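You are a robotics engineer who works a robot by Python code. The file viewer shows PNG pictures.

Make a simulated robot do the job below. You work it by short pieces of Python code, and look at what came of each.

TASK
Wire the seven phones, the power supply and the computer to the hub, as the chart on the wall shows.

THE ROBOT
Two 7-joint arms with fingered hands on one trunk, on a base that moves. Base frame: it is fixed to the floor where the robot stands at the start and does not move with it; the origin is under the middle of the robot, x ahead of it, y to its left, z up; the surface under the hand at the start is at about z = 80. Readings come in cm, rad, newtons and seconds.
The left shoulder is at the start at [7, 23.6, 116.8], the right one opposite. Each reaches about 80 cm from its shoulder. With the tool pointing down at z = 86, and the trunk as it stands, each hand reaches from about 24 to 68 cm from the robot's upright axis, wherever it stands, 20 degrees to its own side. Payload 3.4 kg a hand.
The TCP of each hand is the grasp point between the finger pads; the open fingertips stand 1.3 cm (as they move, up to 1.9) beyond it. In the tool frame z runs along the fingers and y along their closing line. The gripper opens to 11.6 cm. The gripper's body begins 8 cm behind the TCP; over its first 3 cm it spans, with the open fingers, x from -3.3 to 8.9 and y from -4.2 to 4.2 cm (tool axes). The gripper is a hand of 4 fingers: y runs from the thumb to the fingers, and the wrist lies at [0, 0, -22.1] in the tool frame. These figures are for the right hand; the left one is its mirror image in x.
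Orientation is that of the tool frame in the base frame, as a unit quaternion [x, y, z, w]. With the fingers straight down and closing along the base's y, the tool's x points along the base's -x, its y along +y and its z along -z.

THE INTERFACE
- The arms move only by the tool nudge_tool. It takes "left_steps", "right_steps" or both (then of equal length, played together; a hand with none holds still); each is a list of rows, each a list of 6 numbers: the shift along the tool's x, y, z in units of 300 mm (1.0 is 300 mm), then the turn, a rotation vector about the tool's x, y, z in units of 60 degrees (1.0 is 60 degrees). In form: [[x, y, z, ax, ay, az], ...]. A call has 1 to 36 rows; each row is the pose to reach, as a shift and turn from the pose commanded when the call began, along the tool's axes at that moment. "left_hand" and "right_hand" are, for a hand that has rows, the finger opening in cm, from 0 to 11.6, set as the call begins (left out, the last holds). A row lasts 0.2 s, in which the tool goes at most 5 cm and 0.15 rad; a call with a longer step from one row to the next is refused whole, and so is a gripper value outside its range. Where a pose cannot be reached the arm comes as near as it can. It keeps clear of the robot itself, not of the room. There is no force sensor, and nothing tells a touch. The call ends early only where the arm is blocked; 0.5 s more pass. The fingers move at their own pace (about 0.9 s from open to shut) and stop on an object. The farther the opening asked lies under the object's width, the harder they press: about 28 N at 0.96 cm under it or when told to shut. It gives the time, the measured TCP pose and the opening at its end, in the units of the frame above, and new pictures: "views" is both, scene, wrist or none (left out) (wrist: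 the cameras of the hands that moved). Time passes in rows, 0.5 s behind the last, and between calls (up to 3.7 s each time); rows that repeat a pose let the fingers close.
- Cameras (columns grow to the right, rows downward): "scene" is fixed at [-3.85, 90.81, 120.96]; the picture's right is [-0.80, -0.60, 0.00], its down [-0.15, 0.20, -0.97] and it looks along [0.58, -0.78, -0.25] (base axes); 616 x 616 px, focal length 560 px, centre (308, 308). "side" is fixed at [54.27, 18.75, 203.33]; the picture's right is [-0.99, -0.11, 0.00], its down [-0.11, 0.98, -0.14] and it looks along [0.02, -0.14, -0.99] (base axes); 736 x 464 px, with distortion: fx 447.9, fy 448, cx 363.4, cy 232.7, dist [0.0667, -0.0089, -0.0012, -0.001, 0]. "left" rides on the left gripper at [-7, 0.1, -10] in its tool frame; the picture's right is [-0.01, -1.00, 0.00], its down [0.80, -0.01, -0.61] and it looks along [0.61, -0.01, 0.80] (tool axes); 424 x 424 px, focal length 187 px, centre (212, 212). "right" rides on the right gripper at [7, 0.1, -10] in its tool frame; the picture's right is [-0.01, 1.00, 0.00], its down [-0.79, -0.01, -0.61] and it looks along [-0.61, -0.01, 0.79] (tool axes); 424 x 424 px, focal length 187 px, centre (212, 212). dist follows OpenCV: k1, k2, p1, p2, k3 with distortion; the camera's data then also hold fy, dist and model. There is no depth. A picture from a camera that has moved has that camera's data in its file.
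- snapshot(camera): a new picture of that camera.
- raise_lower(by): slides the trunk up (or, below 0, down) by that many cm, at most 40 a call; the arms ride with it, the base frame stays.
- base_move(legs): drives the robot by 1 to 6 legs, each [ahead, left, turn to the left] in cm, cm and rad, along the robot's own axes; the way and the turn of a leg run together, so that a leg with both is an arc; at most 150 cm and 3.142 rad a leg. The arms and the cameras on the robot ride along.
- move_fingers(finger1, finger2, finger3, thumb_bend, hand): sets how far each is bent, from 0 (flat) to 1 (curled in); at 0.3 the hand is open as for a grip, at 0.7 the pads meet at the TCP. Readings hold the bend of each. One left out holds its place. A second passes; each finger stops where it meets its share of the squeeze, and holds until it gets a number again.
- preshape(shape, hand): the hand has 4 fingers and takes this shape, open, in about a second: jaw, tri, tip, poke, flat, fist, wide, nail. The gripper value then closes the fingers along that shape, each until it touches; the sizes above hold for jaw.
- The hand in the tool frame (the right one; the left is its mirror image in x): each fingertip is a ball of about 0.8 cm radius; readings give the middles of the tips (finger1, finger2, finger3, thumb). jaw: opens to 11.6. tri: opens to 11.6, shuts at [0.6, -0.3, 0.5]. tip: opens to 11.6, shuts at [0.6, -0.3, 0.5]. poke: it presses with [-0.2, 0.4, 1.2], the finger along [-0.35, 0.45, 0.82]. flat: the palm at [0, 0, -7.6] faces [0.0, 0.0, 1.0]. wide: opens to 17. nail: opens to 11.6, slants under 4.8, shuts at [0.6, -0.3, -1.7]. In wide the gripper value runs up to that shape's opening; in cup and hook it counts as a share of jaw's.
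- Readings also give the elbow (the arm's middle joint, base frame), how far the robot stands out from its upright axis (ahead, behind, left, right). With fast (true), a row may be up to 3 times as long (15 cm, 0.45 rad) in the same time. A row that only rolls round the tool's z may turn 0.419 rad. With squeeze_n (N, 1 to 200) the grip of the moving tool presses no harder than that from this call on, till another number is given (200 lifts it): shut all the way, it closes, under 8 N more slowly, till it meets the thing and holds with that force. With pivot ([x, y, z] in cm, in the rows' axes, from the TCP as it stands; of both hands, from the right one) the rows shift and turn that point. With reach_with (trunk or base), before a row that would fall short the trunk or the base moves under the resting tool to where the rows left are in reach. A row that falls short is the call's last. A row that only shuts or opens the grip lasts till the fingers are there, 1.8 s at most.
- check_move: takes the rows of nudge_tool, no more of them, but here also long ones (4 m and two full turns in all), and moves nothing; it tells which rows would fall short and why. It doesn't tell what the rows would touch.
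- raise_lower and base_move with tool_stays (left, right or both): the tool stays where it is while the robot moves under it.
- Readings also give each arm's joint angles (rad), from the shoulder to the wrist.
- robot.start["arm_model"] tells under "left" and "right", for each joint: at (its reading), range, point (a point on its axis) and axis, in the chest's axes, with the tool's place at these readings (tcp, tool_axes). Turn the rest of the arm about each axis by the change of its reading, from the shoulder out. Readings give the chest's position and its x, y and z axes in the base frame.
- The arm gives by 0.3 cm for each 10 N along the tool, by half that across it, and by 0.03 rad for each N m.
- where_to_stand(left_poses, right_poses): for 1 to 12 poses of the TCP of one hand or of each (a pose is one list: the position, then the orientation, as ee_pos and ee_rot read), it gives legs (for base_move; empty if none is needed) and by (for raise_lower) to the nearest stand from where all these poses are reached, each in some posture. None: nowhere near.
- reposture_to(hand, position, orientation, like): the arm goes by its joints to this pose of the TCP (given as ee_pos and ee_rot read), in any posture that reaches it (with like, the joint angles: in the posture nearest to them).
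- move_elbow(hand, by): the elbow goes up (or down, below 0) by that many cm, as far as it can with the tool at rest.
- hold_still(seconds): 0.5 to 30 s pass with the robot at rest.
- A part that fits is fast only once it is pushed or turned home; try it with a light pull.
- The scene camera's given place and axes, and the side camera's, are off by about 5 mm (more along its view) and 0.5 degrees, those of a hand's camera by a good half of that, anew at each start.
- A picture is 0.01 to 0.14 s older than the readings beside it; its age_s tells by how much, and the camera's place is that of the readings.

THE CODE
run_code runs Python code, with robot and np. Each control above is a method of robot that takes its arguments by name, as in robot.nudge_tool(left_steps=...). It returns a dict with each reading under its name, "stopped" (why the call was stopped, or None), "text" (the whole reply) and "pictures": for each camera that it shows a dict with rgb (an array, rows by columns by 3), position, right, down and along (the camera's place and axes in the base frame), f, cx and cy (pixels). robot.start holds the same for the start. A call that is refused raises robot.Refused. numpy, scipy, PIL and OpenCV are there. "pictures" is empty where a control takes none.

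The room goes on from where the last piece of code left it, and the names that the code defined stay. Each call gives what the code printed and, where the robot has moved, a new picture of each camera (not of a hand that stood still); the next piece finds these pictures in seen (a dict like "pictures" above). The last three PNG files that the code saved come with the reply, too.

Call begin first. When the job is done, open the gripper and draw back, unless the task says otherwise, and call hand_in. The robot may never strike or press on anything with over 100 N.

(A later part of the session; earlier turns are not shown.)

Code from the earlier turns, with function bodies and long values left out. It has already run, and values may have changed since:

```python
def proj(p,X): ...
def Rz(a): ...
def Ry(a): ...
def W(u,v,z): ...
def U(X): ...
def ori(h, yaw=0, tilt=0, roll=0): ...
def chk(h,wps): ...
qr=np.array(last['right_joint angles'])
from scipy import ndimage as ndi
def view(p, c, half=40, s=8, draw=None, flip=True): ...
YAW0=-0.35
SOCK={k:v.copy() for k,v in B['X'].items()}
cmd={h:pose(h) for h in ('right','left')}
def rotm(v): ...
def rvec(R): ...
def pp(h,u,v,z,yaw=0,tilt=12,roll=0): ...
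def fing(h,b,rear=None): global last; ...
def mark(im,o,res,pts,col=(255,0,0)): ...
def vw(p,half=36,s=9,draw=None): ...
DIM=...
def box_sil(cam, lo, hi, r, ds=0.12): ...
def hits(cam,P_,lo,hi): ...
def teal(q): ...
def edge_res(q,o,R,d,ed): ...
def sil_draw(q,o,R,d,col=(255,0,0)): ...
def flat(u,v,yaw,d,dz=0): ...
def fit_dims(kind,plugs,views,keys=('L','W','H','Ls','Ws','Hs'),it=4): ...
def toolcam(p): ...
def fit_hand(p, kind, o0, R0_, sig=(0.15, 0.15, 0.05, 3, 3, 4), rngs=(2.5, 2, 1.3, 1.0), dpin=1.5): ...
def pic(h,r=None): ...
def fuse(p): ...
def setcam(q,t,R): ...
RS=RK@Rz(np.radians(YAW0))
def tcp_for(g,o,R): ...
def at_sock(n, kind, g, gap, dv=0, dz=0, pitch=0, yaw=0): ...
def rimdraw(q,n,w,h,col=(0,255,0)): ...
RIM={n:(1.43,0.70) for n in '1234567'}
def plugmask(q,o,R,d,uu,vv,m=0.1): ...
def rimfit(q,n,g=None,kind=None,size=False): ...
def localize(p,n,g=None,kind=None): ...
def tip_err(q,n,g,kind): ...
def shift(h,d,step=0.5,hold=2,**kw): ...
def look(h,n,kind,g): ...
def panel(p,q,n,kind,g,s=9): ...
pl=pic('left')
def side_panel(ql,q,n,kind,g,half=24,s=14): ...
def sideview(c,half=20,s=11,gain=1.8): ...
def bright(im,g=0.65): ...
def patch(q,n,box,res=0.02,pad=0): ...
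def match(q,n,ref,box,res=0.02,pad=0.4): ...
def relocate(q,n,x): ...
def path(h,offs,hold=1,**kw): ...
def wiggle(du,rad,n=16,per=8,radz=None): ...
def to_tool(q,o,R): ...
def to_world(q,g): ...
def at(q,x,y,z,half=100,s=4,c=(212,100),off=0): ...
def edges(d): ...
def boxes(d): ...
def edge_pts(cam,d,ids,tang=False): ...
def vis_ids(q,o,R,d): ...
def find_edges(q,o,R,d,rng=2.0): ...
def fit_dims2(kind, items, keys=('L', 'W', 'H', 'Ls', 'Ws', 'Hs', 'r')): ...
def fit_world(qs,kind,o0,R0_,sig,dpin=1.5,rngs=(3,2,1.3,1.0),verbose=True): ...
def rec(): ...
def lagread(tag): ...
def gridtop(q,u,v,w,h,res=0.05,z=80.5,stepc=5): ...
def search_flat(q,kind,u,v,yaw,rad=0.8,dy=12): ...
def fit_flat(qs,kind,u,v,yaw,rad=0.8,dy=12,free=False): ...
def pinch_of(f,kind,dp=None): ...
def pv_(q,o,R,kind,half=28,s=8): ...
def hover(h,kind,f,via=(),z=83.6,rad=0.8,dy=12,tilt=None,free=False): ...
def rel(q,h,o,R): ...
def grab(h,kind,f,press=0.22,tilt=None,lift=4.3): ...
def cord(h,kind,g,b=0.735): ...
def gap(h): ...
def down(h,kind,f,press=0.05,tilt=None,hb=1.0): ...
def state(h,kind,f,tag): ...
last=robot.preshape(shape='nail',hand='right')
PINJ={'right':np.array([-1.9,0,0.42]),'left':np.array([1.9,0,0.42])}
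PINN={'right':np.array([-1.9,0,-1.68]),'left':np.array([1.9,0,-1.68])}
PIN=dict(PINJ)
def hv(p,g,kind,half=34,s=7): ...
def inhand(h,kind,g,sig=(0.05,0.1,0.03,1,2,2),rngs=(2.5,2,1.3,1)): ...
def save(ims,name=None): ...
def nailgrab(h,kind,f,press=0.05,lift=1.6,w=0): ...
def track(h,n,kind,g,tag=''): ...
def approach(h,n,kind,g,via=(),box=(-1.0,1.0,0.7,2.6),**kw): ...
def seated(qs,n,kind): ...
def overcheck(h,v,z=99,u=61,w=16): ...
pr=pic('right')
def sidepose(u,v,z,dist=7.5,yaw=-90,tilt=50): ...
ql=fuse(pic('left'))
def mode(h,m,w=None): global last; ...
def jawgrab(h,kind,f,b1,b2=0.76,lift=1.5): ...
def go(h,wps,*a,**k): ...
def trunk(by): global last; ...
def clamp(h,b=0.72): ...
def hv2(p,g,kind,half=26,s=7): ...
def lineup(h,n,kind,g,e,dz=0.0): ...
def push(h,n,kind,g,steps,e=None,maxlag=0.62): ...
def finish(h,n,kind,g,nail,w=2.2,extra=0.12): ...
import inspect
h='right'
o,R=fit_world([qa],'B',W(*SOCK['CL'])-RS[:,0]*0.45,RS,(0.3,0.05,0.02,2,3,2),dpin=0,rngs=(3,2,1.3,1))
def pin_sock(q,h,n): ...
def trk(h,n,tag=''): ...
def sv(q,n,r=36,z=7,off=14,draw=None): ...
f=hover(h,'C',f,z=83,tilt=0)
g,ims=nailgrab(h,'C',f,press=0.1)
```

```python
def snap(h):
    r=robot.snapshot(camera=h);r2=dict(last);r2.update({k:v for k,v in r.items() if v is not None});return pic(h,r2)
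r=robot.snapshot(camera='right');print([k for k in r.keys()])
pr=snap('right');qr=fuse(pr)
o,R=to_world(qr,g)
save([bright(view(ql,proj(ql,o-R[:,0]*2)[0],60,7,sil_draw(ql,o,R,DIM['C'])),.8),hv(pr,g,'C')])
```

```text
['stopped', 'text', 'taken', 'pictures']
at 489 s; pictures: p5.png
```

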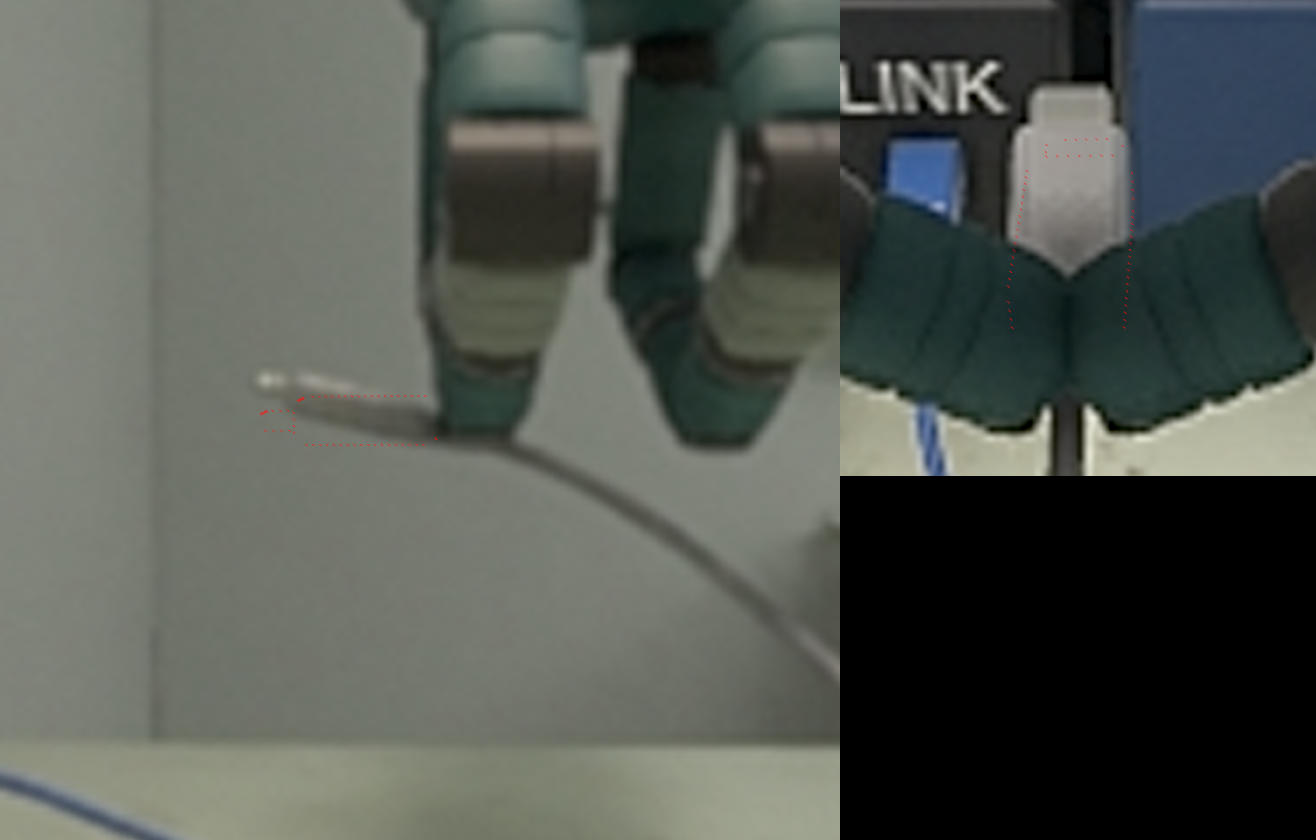

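```python
print(DIM)
def gC(h,pitch,dp=2.85,dz=0.62,yaw=0,dy=0,tips=None):
    s=-1 if h=='right' else 1
    R0=np.array([[s,0,0],[0,-s,0],[0,0,-1.]])
    pin=PINN[h] if tips is None else (tips[1]+tips[2])/2
    R=R0@Rz(np.radians(yaw))@Ry(np.radians(-pitch));pv=pin+R0@np.array([0,dy,-dz])
    return pv+R[:,0]*dp,R
g0=gC(h,15,tips=pr['tips']);o,R=to_world(qr,g0)
o,R=fit_world([qr,ql],'C',o,R,(0.2,0.15,0.15,4,4,4),dpin=2.85);g=to_tool(qr,o,R)
pin=(pr['tips'][1]+pr['tips'][2])/2;print('pinch in plug',g[1].T@(pin-g[0]),'pitch',np.degrees(np.arcsin(R[2,0])))
save([bright(view(ql,proj(ql,o-R[:,0]*1)[0],35,10,sil_draw(ql,o,R,DIM['C'])),.8),hv(pr,g,'C')])
```

```text
{'A': {'L': 2.72, 'W': 1.53, 'H': 0.88, 'Ls': 0.93, 'Ws': 1.19, 'Hs': 0.46, 'r': 0.14, 'cl': 0.17, 'ch': 0.14, 'cw': 0.12}, 'C': {'L': 2.27, 'W': 1.1, 'H': 0.72, 'Ls': 0.7, 'Ws': 0.82, 'Hs': 0.26, 'r': 0.12, 'cl': 0.15, 'ch': 0.09, 'cw': 0.1}, 'B': {'L': 2.36, 'W': 1.37, 'H': 1.15, 'Ls': 1.25, 'Ws': 1.15, 'Hs': 0.8, 'r': 0.17, 'cl': 0.17, 'ch': 0.14, 'cw': 0.12}}
fit: shift [ 0.167  0.13  -0.074] roll,pitch,yaw [-3.   1.  -2.2] n [35, 46] med px 0.15
pinch in plug [-2.863 -0.165  0.665] pitch 14.036786879403214
at 489 s; pictures: p6.png
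```

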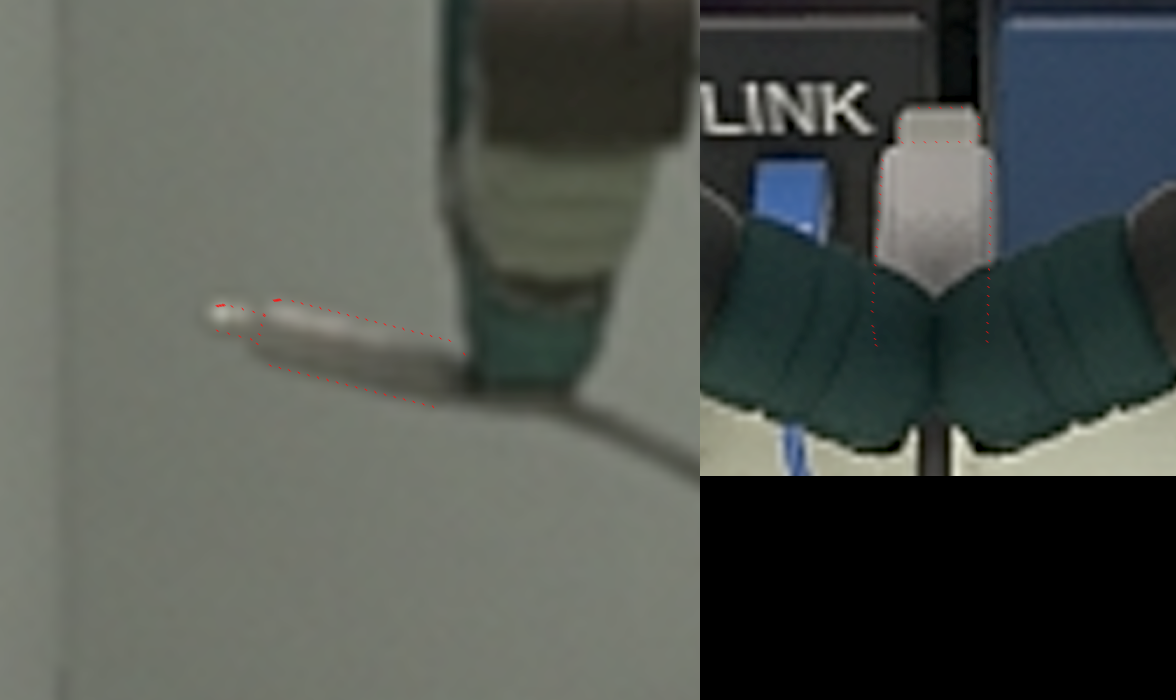

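```python
print({k:np.round(v,2) for k,v in SOCK.items()})
go('left',sidepose(45,-9,93,14),step=2.5)
go(h,[at_sock('white','C',g,6),at_sock('white','C',g,3)],step=1.0,astep=0.06)
p1=pic(h);q1=fuse(p1)
go(h,[at_sock('white','C',g,1.3)],step=0.8,astep=0.06)
p2=pic(h);q2=fuse(p2);ql=fuse(snap('left'))
n='white'
def rv(q,n,r=34,z=8,g=None,kind='C'):
    c=proj(q,W(*SOCK[n]))[0];dr=rimdraw(q,n,RIM[n][0]+.25,(RIM[n][1] or RIM[n][0])+.25)
    if g is not None: dr=dr+sil_draw(toolcam(q),*g,DIM[kind])
    return bright(view(q,c-[0,10],r,z,dr),.8)
save([rv(q1,n,g=g),rv(q2,n,g=g),bright(view(ql,proj(ql,W(*SOCK[n]))[0],45,6,rimdraw(ql,n,1.3,.7)),.8)])
```

```text
{'1': array([57.81, 22.06, 84.85]), '2': array([57.79, 18.05, 84.84]), '3': array([57.75, 14.05, 84.85]), '4': array([57.74, 10.05, 84.85]), '5': array([57.71,  6.05, 84.86]), '6': array([57.69,  2.07, 84.86]), '7': array([57.66, -1.93, 84.86]), 'CL': array([ 57.58, -16.09,  84.89]), 'L': array([57.63, -5.93, 84.88]), 'OUT': array([56.95, 36.72, 84.86]), 'P': array([57.84, 26.05, 84.85]), 'brown': array([ 57.59, -18.08,  92.76]), 'orange': array([57.86, 28.86, 92.76]), 'pink': array([57.76, 10.06, 92.75]), 'purple': array([57.71,  0.65, 92.74]), 'red': array([57.87, 38.27, 92.74]), 'white': array([57.69, -8.7 , 92.73]), 'yellow': array([57.83, 19.47, 92.74])}
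left pinch [44.94   3.342 93.334] err [-0.058 -0.114  0.15 ] deg [ 0.05 -0.23  0.1 ]
right pinch [51.117 -8.821 93.403] err [-0.027 -0.008  0.12 ] deg [ 0.08  0.25 -0.19]
right pinch [52.947 -9.026 93.227] err [ 0.105 -0.203 -0.06 ] deg [ 0.09  0.14 -0.19]
at 493 s; pictures: scene, right, left, side, p0.png
```

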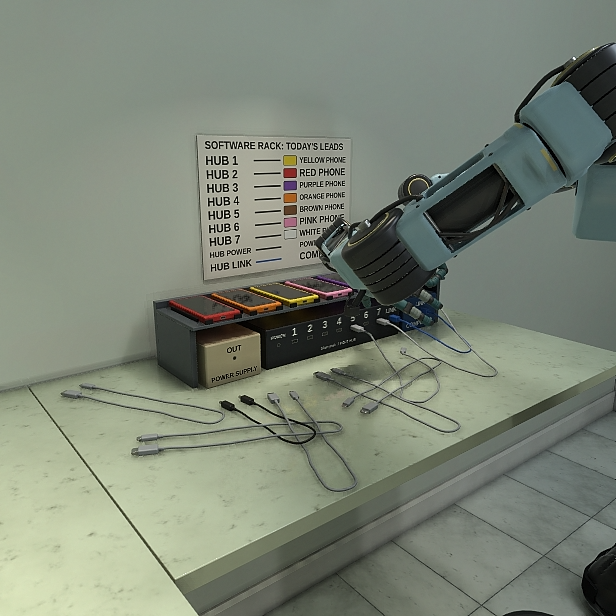

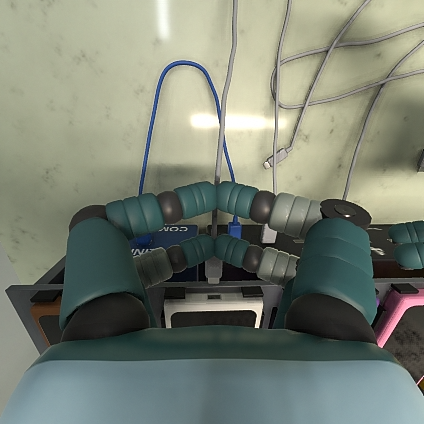

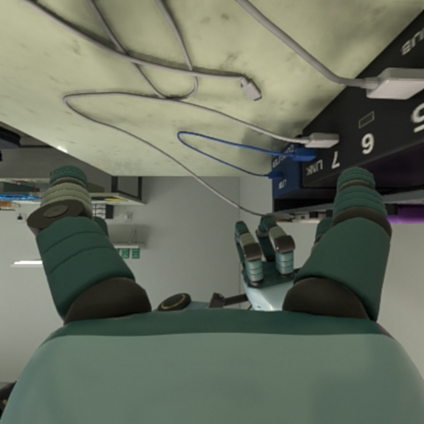

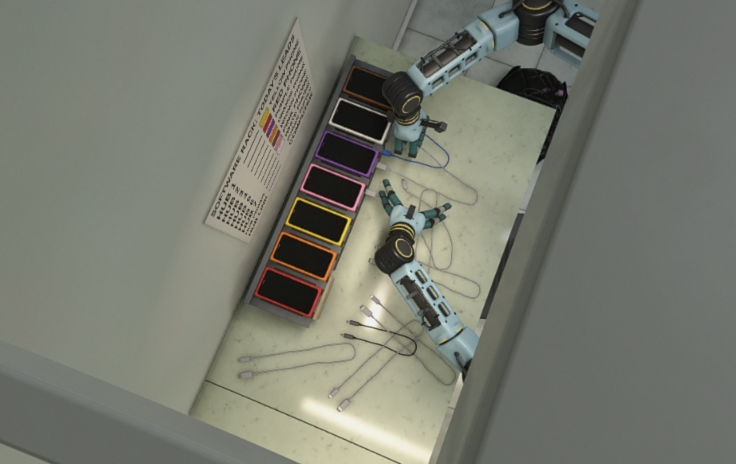

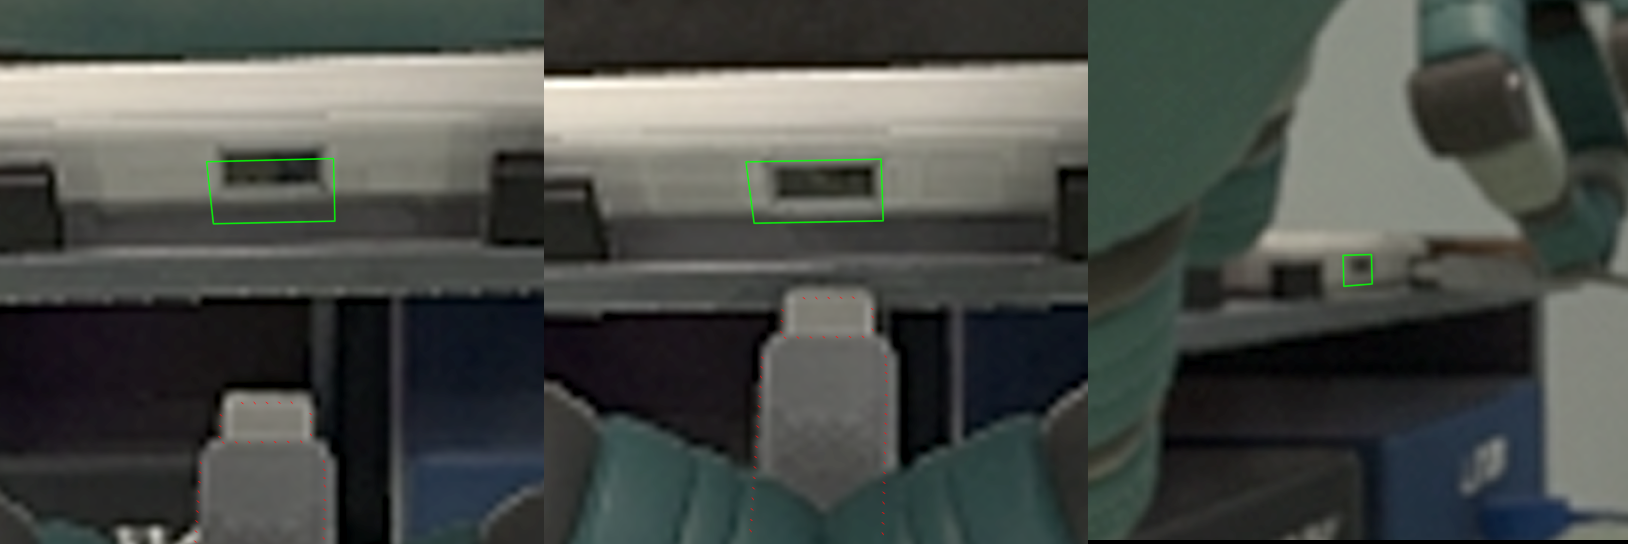

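```python
PH=['red','orange','yellow','pink','purple','white','brown']
def holefit(q,n,rng=0.4,mask=None,hw=0.92,hh=0.36):
    # dark aperture on a plain face: returns (dv,dz) in the assumed face plane and a score
    c=W(*SOCK[n]);im=q['rgb'].astype(np.float32).max(2)
    sig=0.55 if q['hand']=='right' else 0.85
    J=(proj(q,[c+RS[:,1]*0.1,c+RS[:,2]*0.1])-proj(q,c))/0.1;sy,sz=1/np.linalg.norm(J,axis=1)
    ys=np.linspace(-hw/2-0.3,hw/2+0.3,25);zs=np.linspace(-hh/2-0.17,hh/2+0.17,15);Y,Z=np.meshgrid(ys,zs)
    from scipy.special import erf
    bx=lambda x,a,s:0.5*(erf((x+a)/s/1.414)-erf((x-a)/s/1.414))
    T=(bx(Y,hw/2,sig*sy)*bx(Z,hh/2,sig*sz)).ravel();T=T-T.mean();T/=np.linalg.norm(T)
    def sc(x):
        uv=(proj(q,c+np.outer(Y.ravel()+x[0],RS[:,1])+np.outer(Z.ravel()+x[1],RS[:,2]))-0.5).astype(np.float32)
        I=ndi.map_coordinates(im,[uv[:,1],uv[:,0]],order=3,prefilter=False,mode='nearest');I=I-I.mean()
        return (I@T)/(np.linalg.norm(I)+30)
    gs=np.arange(-rng,rng+.01,0.05);x0=min(([a,b] for a in gs for b in gs),key=sc)
    from scipy.optimize import minimize
    s=minimize(sc,x0,method='Nelder-Mead',options=dict(xatol=0.002,fatol=1e-5,initial_simplex=np.array(x0)+np.array([[0,0],[.03,0],[0,.03]])))
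    return s.x,-s.fun
def tri(rays):
    A=0;b=0
    for o,d,w in rays:
        d=d/np.linalg.norm(d);M=w*(np.eye(3)-np.outer(d,d));A=A+M;b=b+M@o
    return np.linalg.solve(A,b)
n='white';c=W(*SOCK[n]);rays=[]
for q in (q1,q2,ql):
    x,s=holefit(q,n);P_=c+RS@np.array([0,*x]);print(x.round(3),round(s,2),'cam',U(q['position']).round(1));rays.append((q['position'],P_-q['position'],1))
print(U(tri([rays[0],rays[2]])),U(tri(rays[1:])))
gm,im=inhand(h,'C',g,sig=(0.03,0.05,0.02,1,4,2));print(gm[0]-g[0])
o,R=to_world(q2,gm);print('tip mono',U(o+R[:,0]*0.7),np.degrees(np.arcsin(R[2,0])))
o2,R2=fit_world([q2,ql],'C',o,R,(0.15,0.1,0.15,1,3,2),dpin=2.85,rngs=(1.5,1.2,1));print('tip stereo',U(o2+R2[:,0]*0.7),np.degrees(np.arcsin(R2[2,0])))
save([im,bright(view(ql,proj(ql,o)[0],26,14,sil_draw(ql,o2,R2,DIM['C'])+rimdraw(ql,n,1.3,.7)),.8)])
```

```text
[-0.023  0.275] 0.85 cam [ 44.4  -9.7 103.6]
[-0.096  0.12 ] 0.89 cam [ 46.1  -9.8 103.3]
[-0.189  0.077] 0.76 cam [44.7 17.2 93.5]
[57.688 -8.745 92.889] [57.669 -8.804 92.834]
in hand: shift [-0.063 -0.015 -0.008] roll,pitch,yaw [-0.4 -2.9 -0.3] n 33 med px 0.22
  pinch in plug [-2.77 -0.15  0.67] gaps -0.43 -0.54 pitch in hand -16.9
[ 0.099 -0.021 -0.117]
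tip mono [56.377 -8.884 92.78 ] 2.791529224831031
fit: shift [ 0.028  0.014 -0.165] roll,pitch,yaw [-0.9 -2.5 -0.2] n [32, 44] med px 0.12
tip stereo [56.402 -8.88  92.773] 5.335421456514315
at 493 s; pictures: p1.png
```

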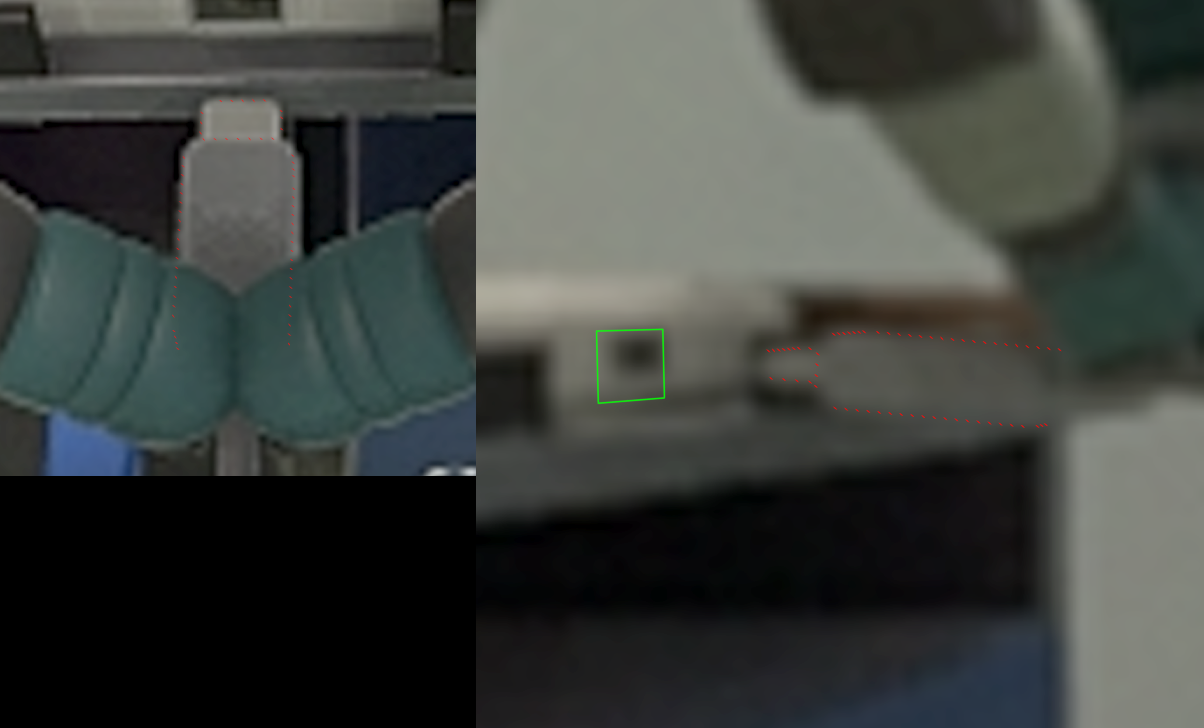

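```python
oth={'right':'left','left':'right'}
def ph_look(h,n,g,stereo=True,hole=True,S=None):
    p=pic(h);q=fuse(p);c=W(*SOCK[n]);qs=[q];ims=[]
    g=fit_hand(p,'C',*g,sig=(0.04,0.05,0.02,1,4,2),dpin=2.85,rngs=(2.5,2,1.3,1));o,R=to_world(q,g)
    if hole:
        x,s=holefit(q,n);S=c+RS@np.array([0,*x]);em=RS.T@(o+R[:,0]*0.7-S);print(' mono tip',em.round(2),'score',round(s,2))
    if stereo:
        q2=fuse(snap(oth[h]))
        if hole:
            x2,s2=holefit(q2,n,0.3);S2=c+RS@np.array([0,*x2]);S=tri([(q['position'],S-q['position'],3),(q2['position'],S2-q2['position'],1)]);print(' socket',U(S).round(2),'score',round(s2,2))
        o,R=fit_world([q,q2],'C',o,R,(0.15,0.1,0.12,1,3,2),dpin=2.85,rngs=(1.5,1.2,1),verbose=False)
        ims.append(bright(view(q2,proj(q2,o)[0],22,11,sil_draw(q2,o,R,DIM['C'])),.8))
    Rr=RS.T@R;ang=np.degrees([np.arcsin(Rr[2,1]),np.arcsin(Rr[2,0]),np.arcsin(Rr[1,0])])
    e=RS.T@(o+R[:,0]*0.7-S);print(' tip',e.round(2),'roll,pitch,yaw',ang.round(1))
    ims.insert(0,bright(view(q,proj(q,o-R[:,0]*0.3)[0],30,8,sil_draw(q,o,R,DIM['C'])),.8))
    return g,e,ang,ims,(q,o,R,S)
def tipmove(h,g,d,dang=(0,0,0),Ls=0.7,step=0.5,hold=2):
    # shift the plug's tip by d (rack axes) and turn about it (roll, pitch up, yaw left; deg)
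    t,R=cmd[h];tip=t+R@(g[0]+g[1][:,0]*Ls);a=np.radians(dang)
    Q=RS@rotm(np.array([a[0],-a[1],a[2]]))@RS.T
    return go(h,(tip+RS@np.array(d,float)+Q@(t-tip),Q@R),step=step,astep=0.04,hold=hold,blend=0,quiet=True)
g=gm
tipmove(h,g,[0.75,0.08,0.06],(0,-3,0))
g,e,ang,ims,st=ph_look(h,n,g);save(ims)
```

```text
in hand: shift [-0.01  -0.001  0.004] roll,pitch,yaw [-2.   0.4 -0.1] n 37 med px 0.19
 mono tip [-0.6   0.05  0.13] score 0.89
 socket [57.65 -8.71 92.9 ] score 0.79
 tip [-0.54  0.07  0.15] roll,pitch,yaw [-15.2   0.4   0.3]
at 494 s; pictures: scene, right, side, p2.png
```

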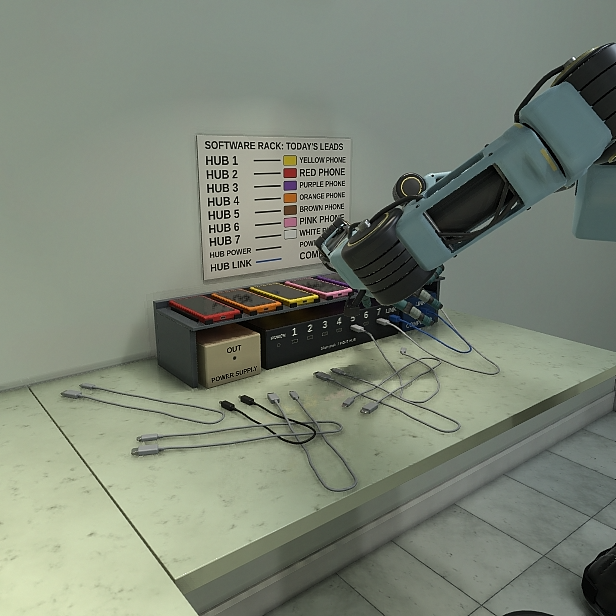

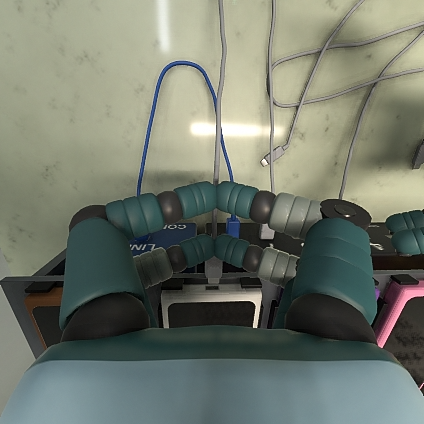

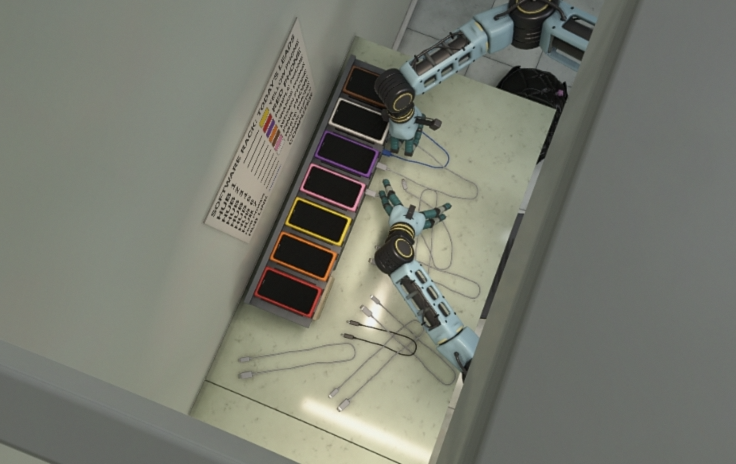

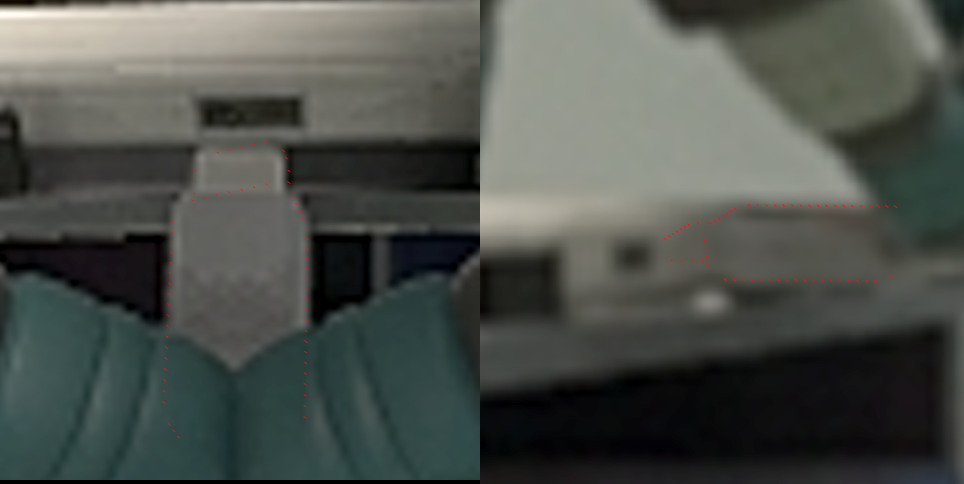

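```python
def unroll(h,g,roll=0):
    x=g[1][:,0];up=np.array([0,0,-1.]);y=np.cross(up,x);y/=np.linalg.norm(y);R=np.stack([x,y,np.cross(x,y)],1)@rotm(np.radians([roll,0,0]));return g[0],R
src=inspect.getsource(ph_look).replace("sig=(0.04,0.05,0.02,1,4,2)","sig=(0.04,0.05,0.02,0.2,4,2)").replace("(0.15,0.1,0.12,1,3,2)","(0.08,0.05,0.06,0.05,2,1)")
exec(src)
g=unroll(h,g,-2)
tipmove(h,g,[0.15,-0.06,-0.11])
g,e,ang,ims,st=ph_look(h,n,g);save(ims)
```

```text
in hand: shift [0.002 0.009 0.002] roll,pitch,yaw [-0.  -3.8 -0.3] n 29 med px 0.18
 mono tip [-0.34 -0.06  0.15] score 0.88
 socket [57.66 -8.79 92.86] score 0.7
 tip [-0.18 -0.03 -0.03] roll,pitch,yaw [ 0.5  1.9 -0.8]
at 494 s; pictures: scene, side, p3.png
```

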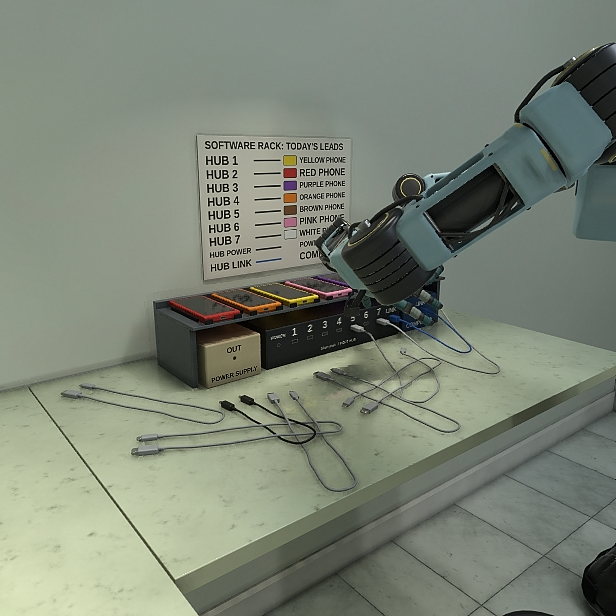

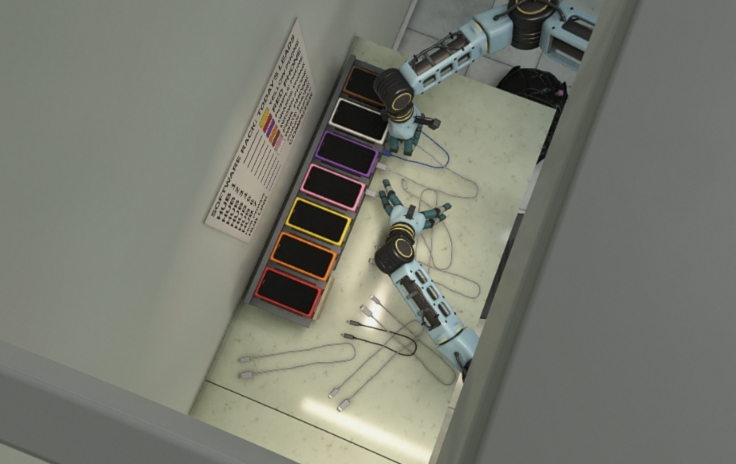

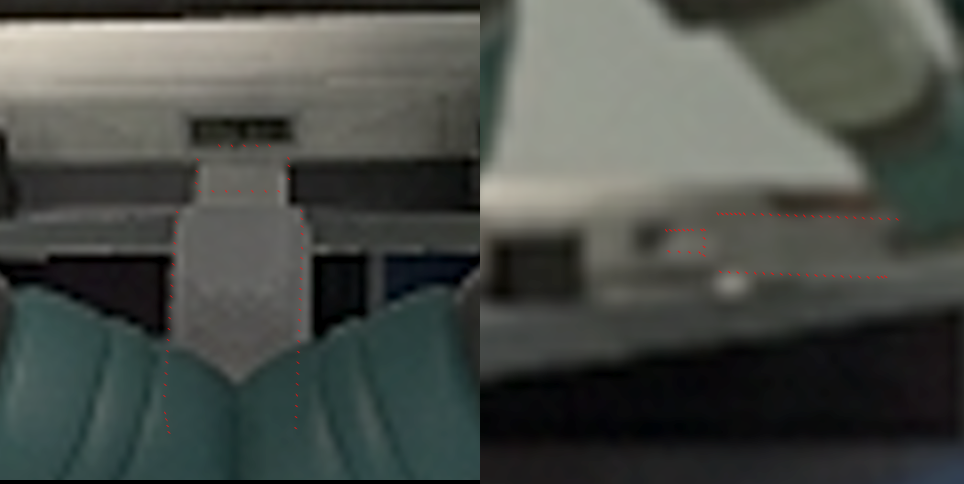

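```python
def ph_step(h,n,du,dv=0,dz=0,side=True):
    shift(h,[du,dv,dz],step=0.25,hold=1);p=pic(h);q=fuse(p)
    lag=RS.T@(cmd[h][0]-q['tcp'][0]);t=p['tips'];print('pinch',pin_sock(q,h,n).round(2),'cmd',pin_sock({'tcp':cmd[h]},h,n).round(2),'lag',lag.round(2),'gap',round(t[1,1]-t[2,1]-1.6,2))
    c=W(*SOCK[n]);im=bright(view(q,proj(q,c-RS[:,0]*0.9)[0],24,7),.8)
    if side:
        q2=fuse(snap(oth[h]));im2=bright(view(q2,proj(q2,c-RS[:,0]*1.3)[0],24,7),.8)[70:-70];im=np.vstack([im,im2])
    return im
ims=[ph_step(h,n,du,0,dz) for du,dz in ((0.3,0.02),(0.2,0),(0.2,0))];save(ims)
```

```text
pinch [-3.6  -0.16  0.66] cmd [-3.6  -0.18  0.69] lag [-0.01 -0.03  0.05] gap -0.43
pinch [-3.47 -0.21  0.55] cmd [-3.4  -0.18  0.69] lag [0.07 0.03 0.16] gap -0.43
pinch [-3.39 -0.09  0.63] cmd [-3.2  -0.18  0.69] lag [ 0.18 -0.1   0.08] gap -0.43
at 497 s; pictures: scene, right, side, p4.png
```

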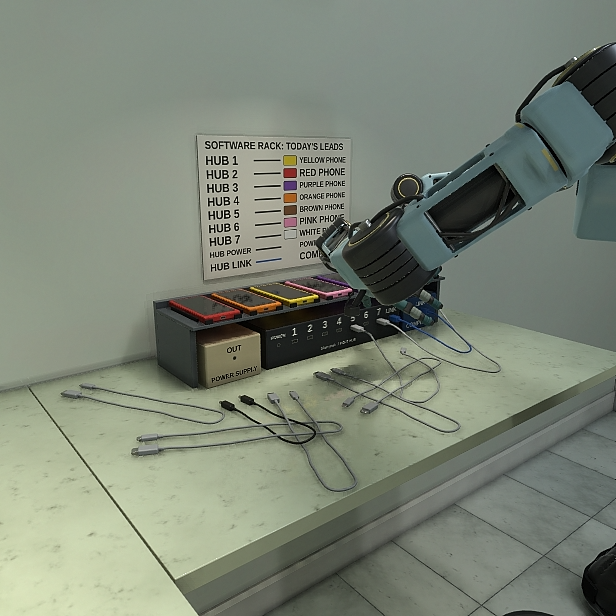

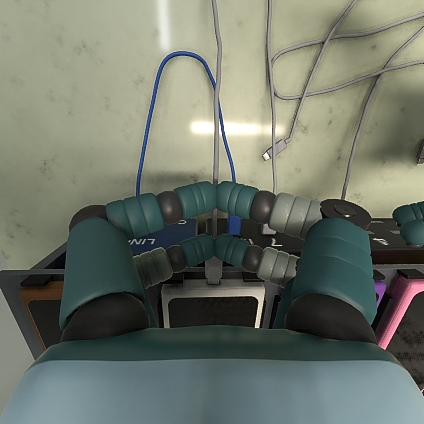

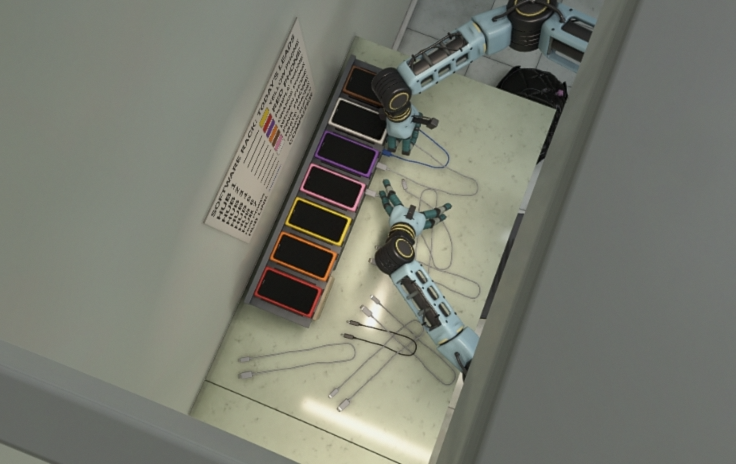

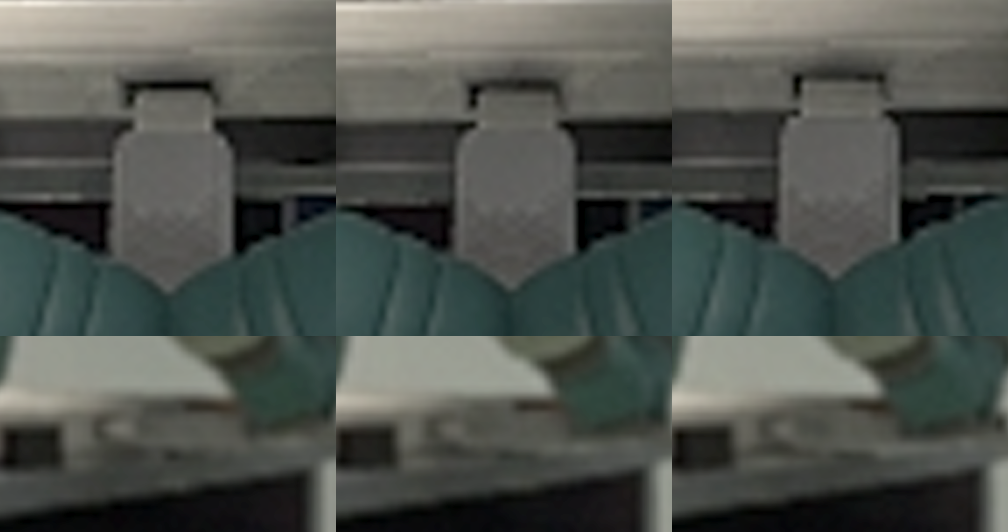

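```python
ims=[ph_step(h,n,du,dv,dz) for du,dv,dz in ((0.15,0.04,0.03),(0.15,0,0),(0.15,0,0))];save(ims)
```

```text
pinch [-3.12 -0.01  0.6 ] cmd [-3.05 -0.14  0.72] lag [ 0.07 -0.13  0.14] gap -0.43
pinch [-2.92  0.01  0.67] cmd [-2.9  -0.14  0.72] lag [ 0.02 -0.15  0.07] gap -0.69
pinch [-2.8  -0.04  0.71] cmd [-2.75 -0.14  0.72] lag [ 0.05 -0.1   0.03] gap -0.69
at 499 s; pictures: scene, right, side, p5.png
```

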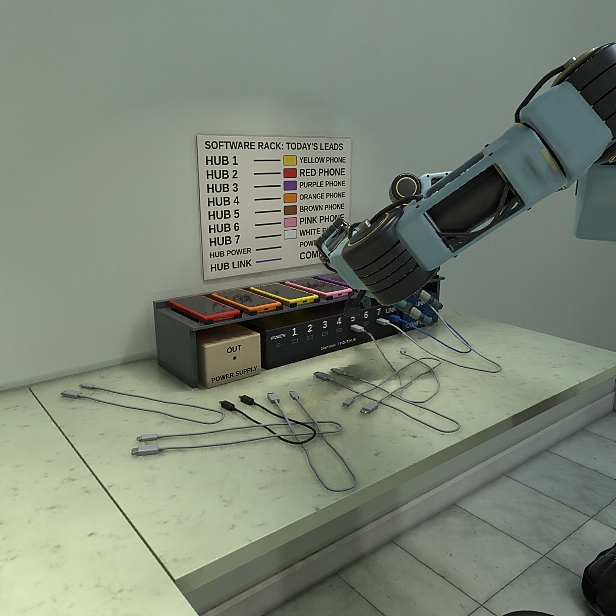

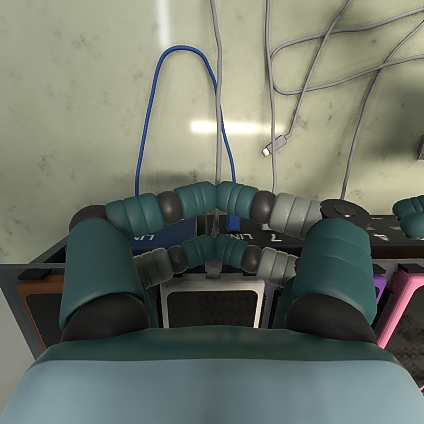

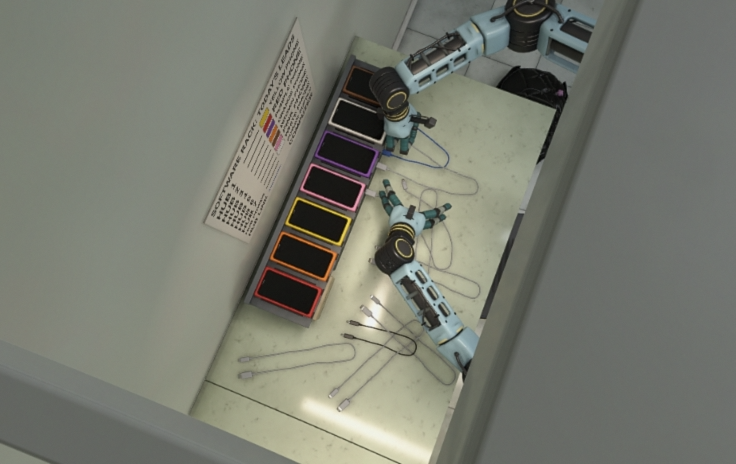

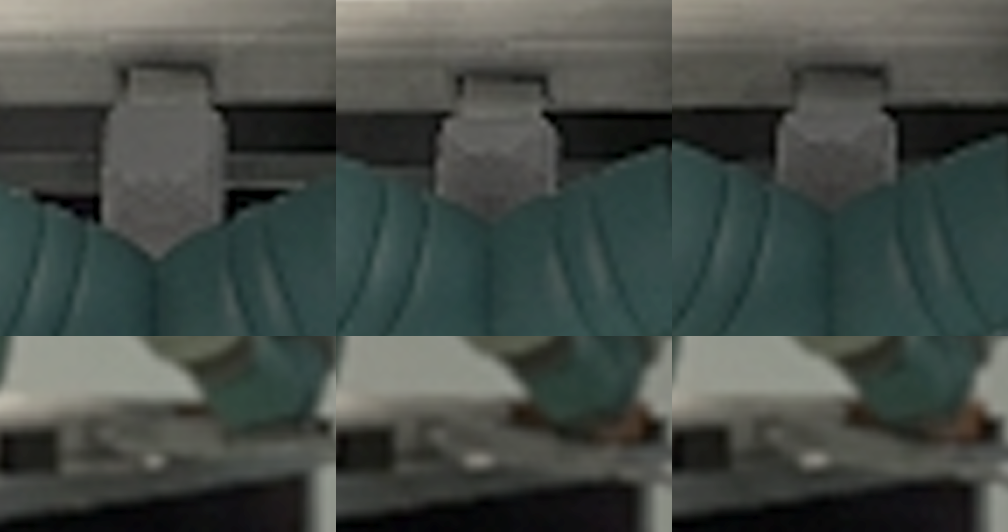

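```python
shift(h,[-0.3,0,1.5],step=0.8)
shift(h,[0,0,0],w=3,hold=6)
p=pic(h);q=fuse(p);q2=fuse(snap('left'));c=W(*SOCK[n])
x,s=holefit(q,n);print(x,s)
R=RS@Ry(np.radians(-14));o=c+np.array([0,0,0.1])-R[:,0]*0.5
o,R=fit_world([q,q2],'C',o,R,(0.15,0.1,0.1,1,6,3),dpin=-0.5,rngs=(3,2,1.2,1))
print('front',(RS.T@(o-c)).round(2),'pitch',np.degrees(np.arcsin(R[2,0])))
save([bright(view(q,proj(q,o-R[:,0]*1)[0],32,9,sil_draw(q,o,R,DIM['C'])),.8),bright(view(q2,proj(q2,o-R[:,0]*1)[0],26,11,sil_draw(q2,o,R,DIM['C'])),.8)])
```

```text
[-0.015  0.181] 0.735798547944961
fit: shift [-0.075 -0.038  0.134] roll,pitch,yaw [-2.9  0.  -2.5] n [57, 40] med px 0.17
front [-0.59 -0.02  0.09] pitch 14.014497792943505
at 502 s; pictures: scene, right, side, p6.png
```

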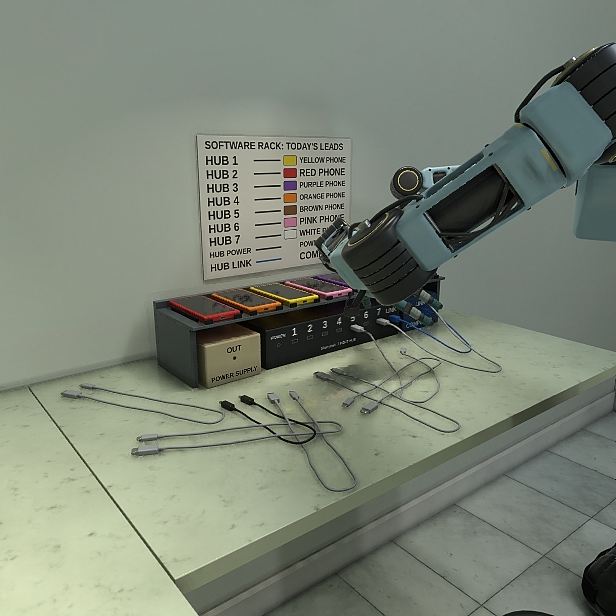

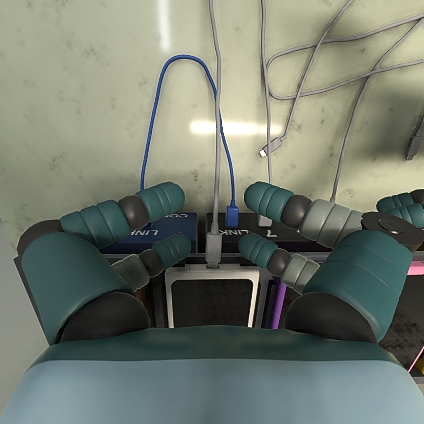

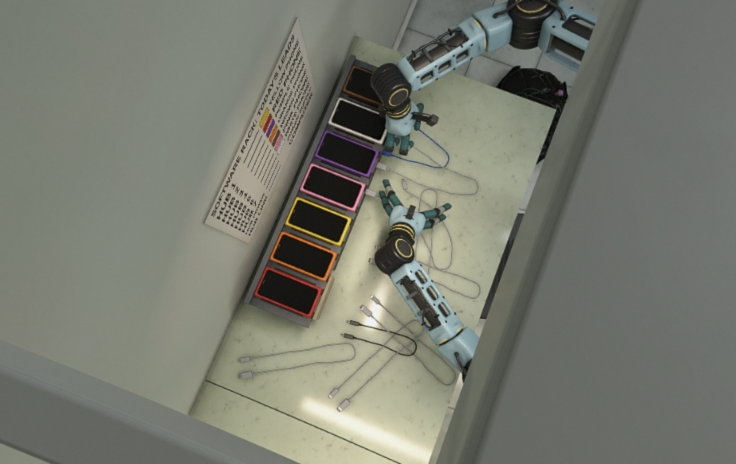

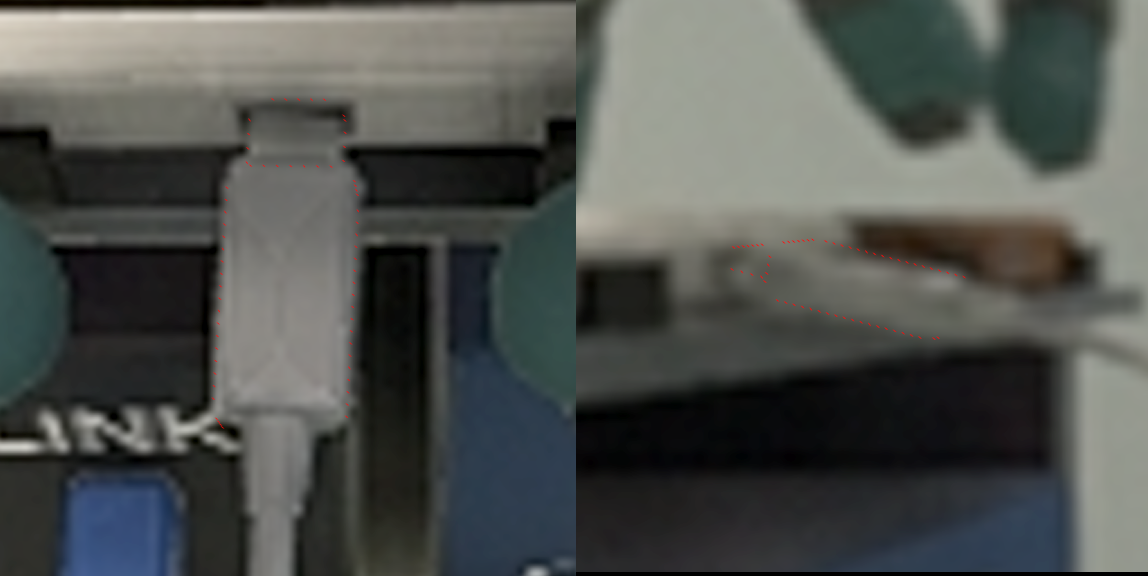

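```python
def jaw_at(h,o,R,dp,tilt=0,dz=0,kind='C'):
    # hand pose with the front pinch at dp behind the body's front; hand yaw follows the plug
    yaw=np.degrees(np.arctan2((RS.T@R[:,0])[1],(RS.T@R[:,0])[0]));Rh=ori(h,yaw*0.5+YAW0,tilt);return (o-R[:,0]*dp+[0,0,dz]-Rh@PINJ[h],Rh)
shift(h,[-0.5,0,2.5],step=1)
last=robot.preshape(shape='jaw',hand=h);PIN[h]=PINJ[h];shift(h,[0,0,0],w=2.6,squeeze_n=200,hold=5)
go(h,[jaw_at(h,o,R,1.55,0,2.5),jaw_at(h,o,R,1.55,0,0.8)],step=0.8,astep=0.07)
def refit(h,o,R,side=True,kind='C'):
    p=pic(h);q=fuse(p);qs=[q]+([fuse(snap(oth[h]))] if side else [])
    o,R=fit_world(qs,kind,o,R,(0.08,0.1,0.08,0.1,2,2),dpin=-0.5,rngs=(2.5,2,1.2,1))
    t=p['tips'];pin=q['tcp'][0]+q['tcp'][1]@((t[1]+t[2])/2);e=R.T@(pin-o)
    print('front',(RS.T@(o-W(*SOCK[n]))).round(2),'pitch',np.degrees(np.arcsin(R[2,0])).round(1),'pinch in plug',e.round(2))
    return o,R,e,q,[bright(view(q_,proj(q_,o-R[:,0]*1)[0],r_,z_,sil_draw(q_,o,R,DIM[kind])),.8) for q_,r_,z_ in zip(qs,(32,25),(7,9))]
o,R,e,q,ims=refit(h,o,R);save(ims)
```

```text
right pinch [55.585 -8.635 93.185] err [-0.014  0.002 -0.069] deg [-0.21 -0.14 -0.01]
fit: shift [-0.022 -0.027  0.023] roll,pitch,yaw [-0.  -1.1 -0.5] n [55, 27] med px 0.31
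front [-0.61 -0.04  0.1 ] pitch 15.2 pinch in plug [-1.45 -0.08  0.7 ]
at 510 s; pictures: scene, right, side, p0.png
```

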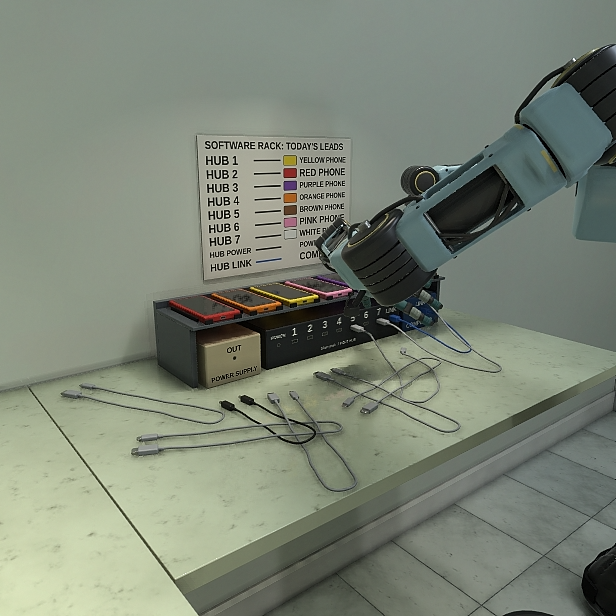

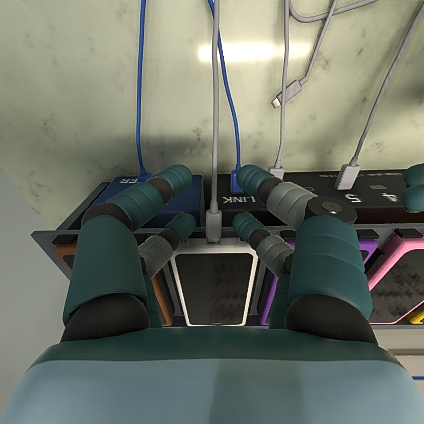

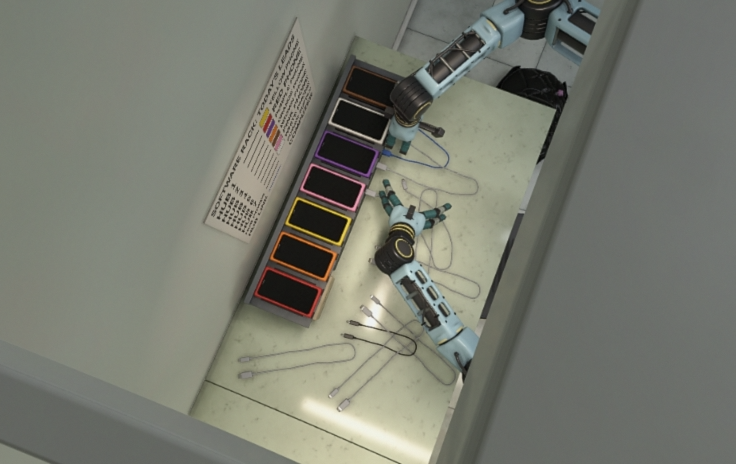

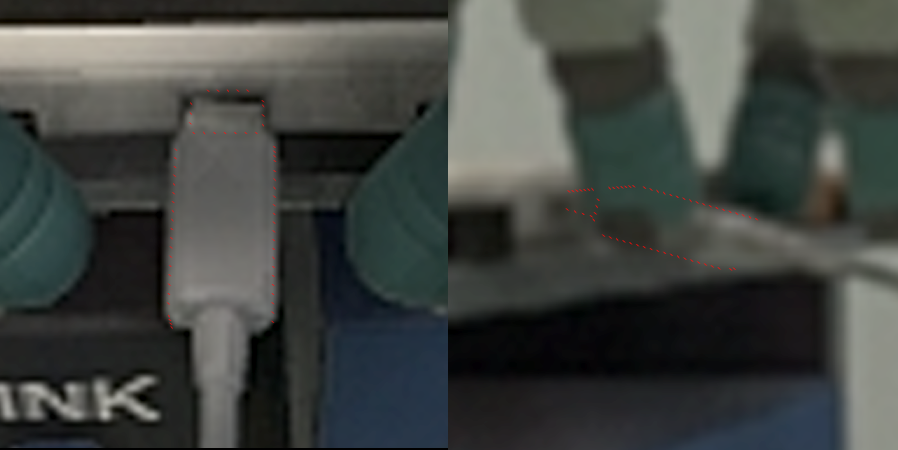

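```python
d=RS.T@(R@(np.array([-1.6,0,-0.06])-e));shift(h,d,step=0.4)
o,R,e,q,ims=refit(h,o,R,False)
g=to_tool(q,o,R)
shift(h,[0,0,0],w=0,squeeze_n=6,hold=7);p=pic(h);print(p['tips'].round(2));ims.append(hv(p,g,'C'))
shift(h,[0,0,0],w=0,squeeze_n=200,hold=4);p=pic(h);print(p['tips'].round(2));ims.append(hv(p,g,'C'))
save(ims)
```

```text
fit: shift [-0.21   0.037  0.31 ] roll,pitch,yaw [-0.   6.6  0.5] n [59] med px 0.12
front [-0.91  0.02  0.4 ] pitch 8.6 pinch in plug [-1.27  0.06 -0.61]
[[ 1.88  0.76  0.37]
 [-1.95  1.01  0.44]
 [-1.93 -1.4   0.43]
 [ 1.92 -0.27  0.29]]
[[ 1.88  0.76  0.37]
 [-1.88  1.08  0.47]
 [-1.89 -1.15  0.32]
 [ 1.88 -0.22  0.35]]
at 514 s; pictures: scene, right, side, p1.png
```

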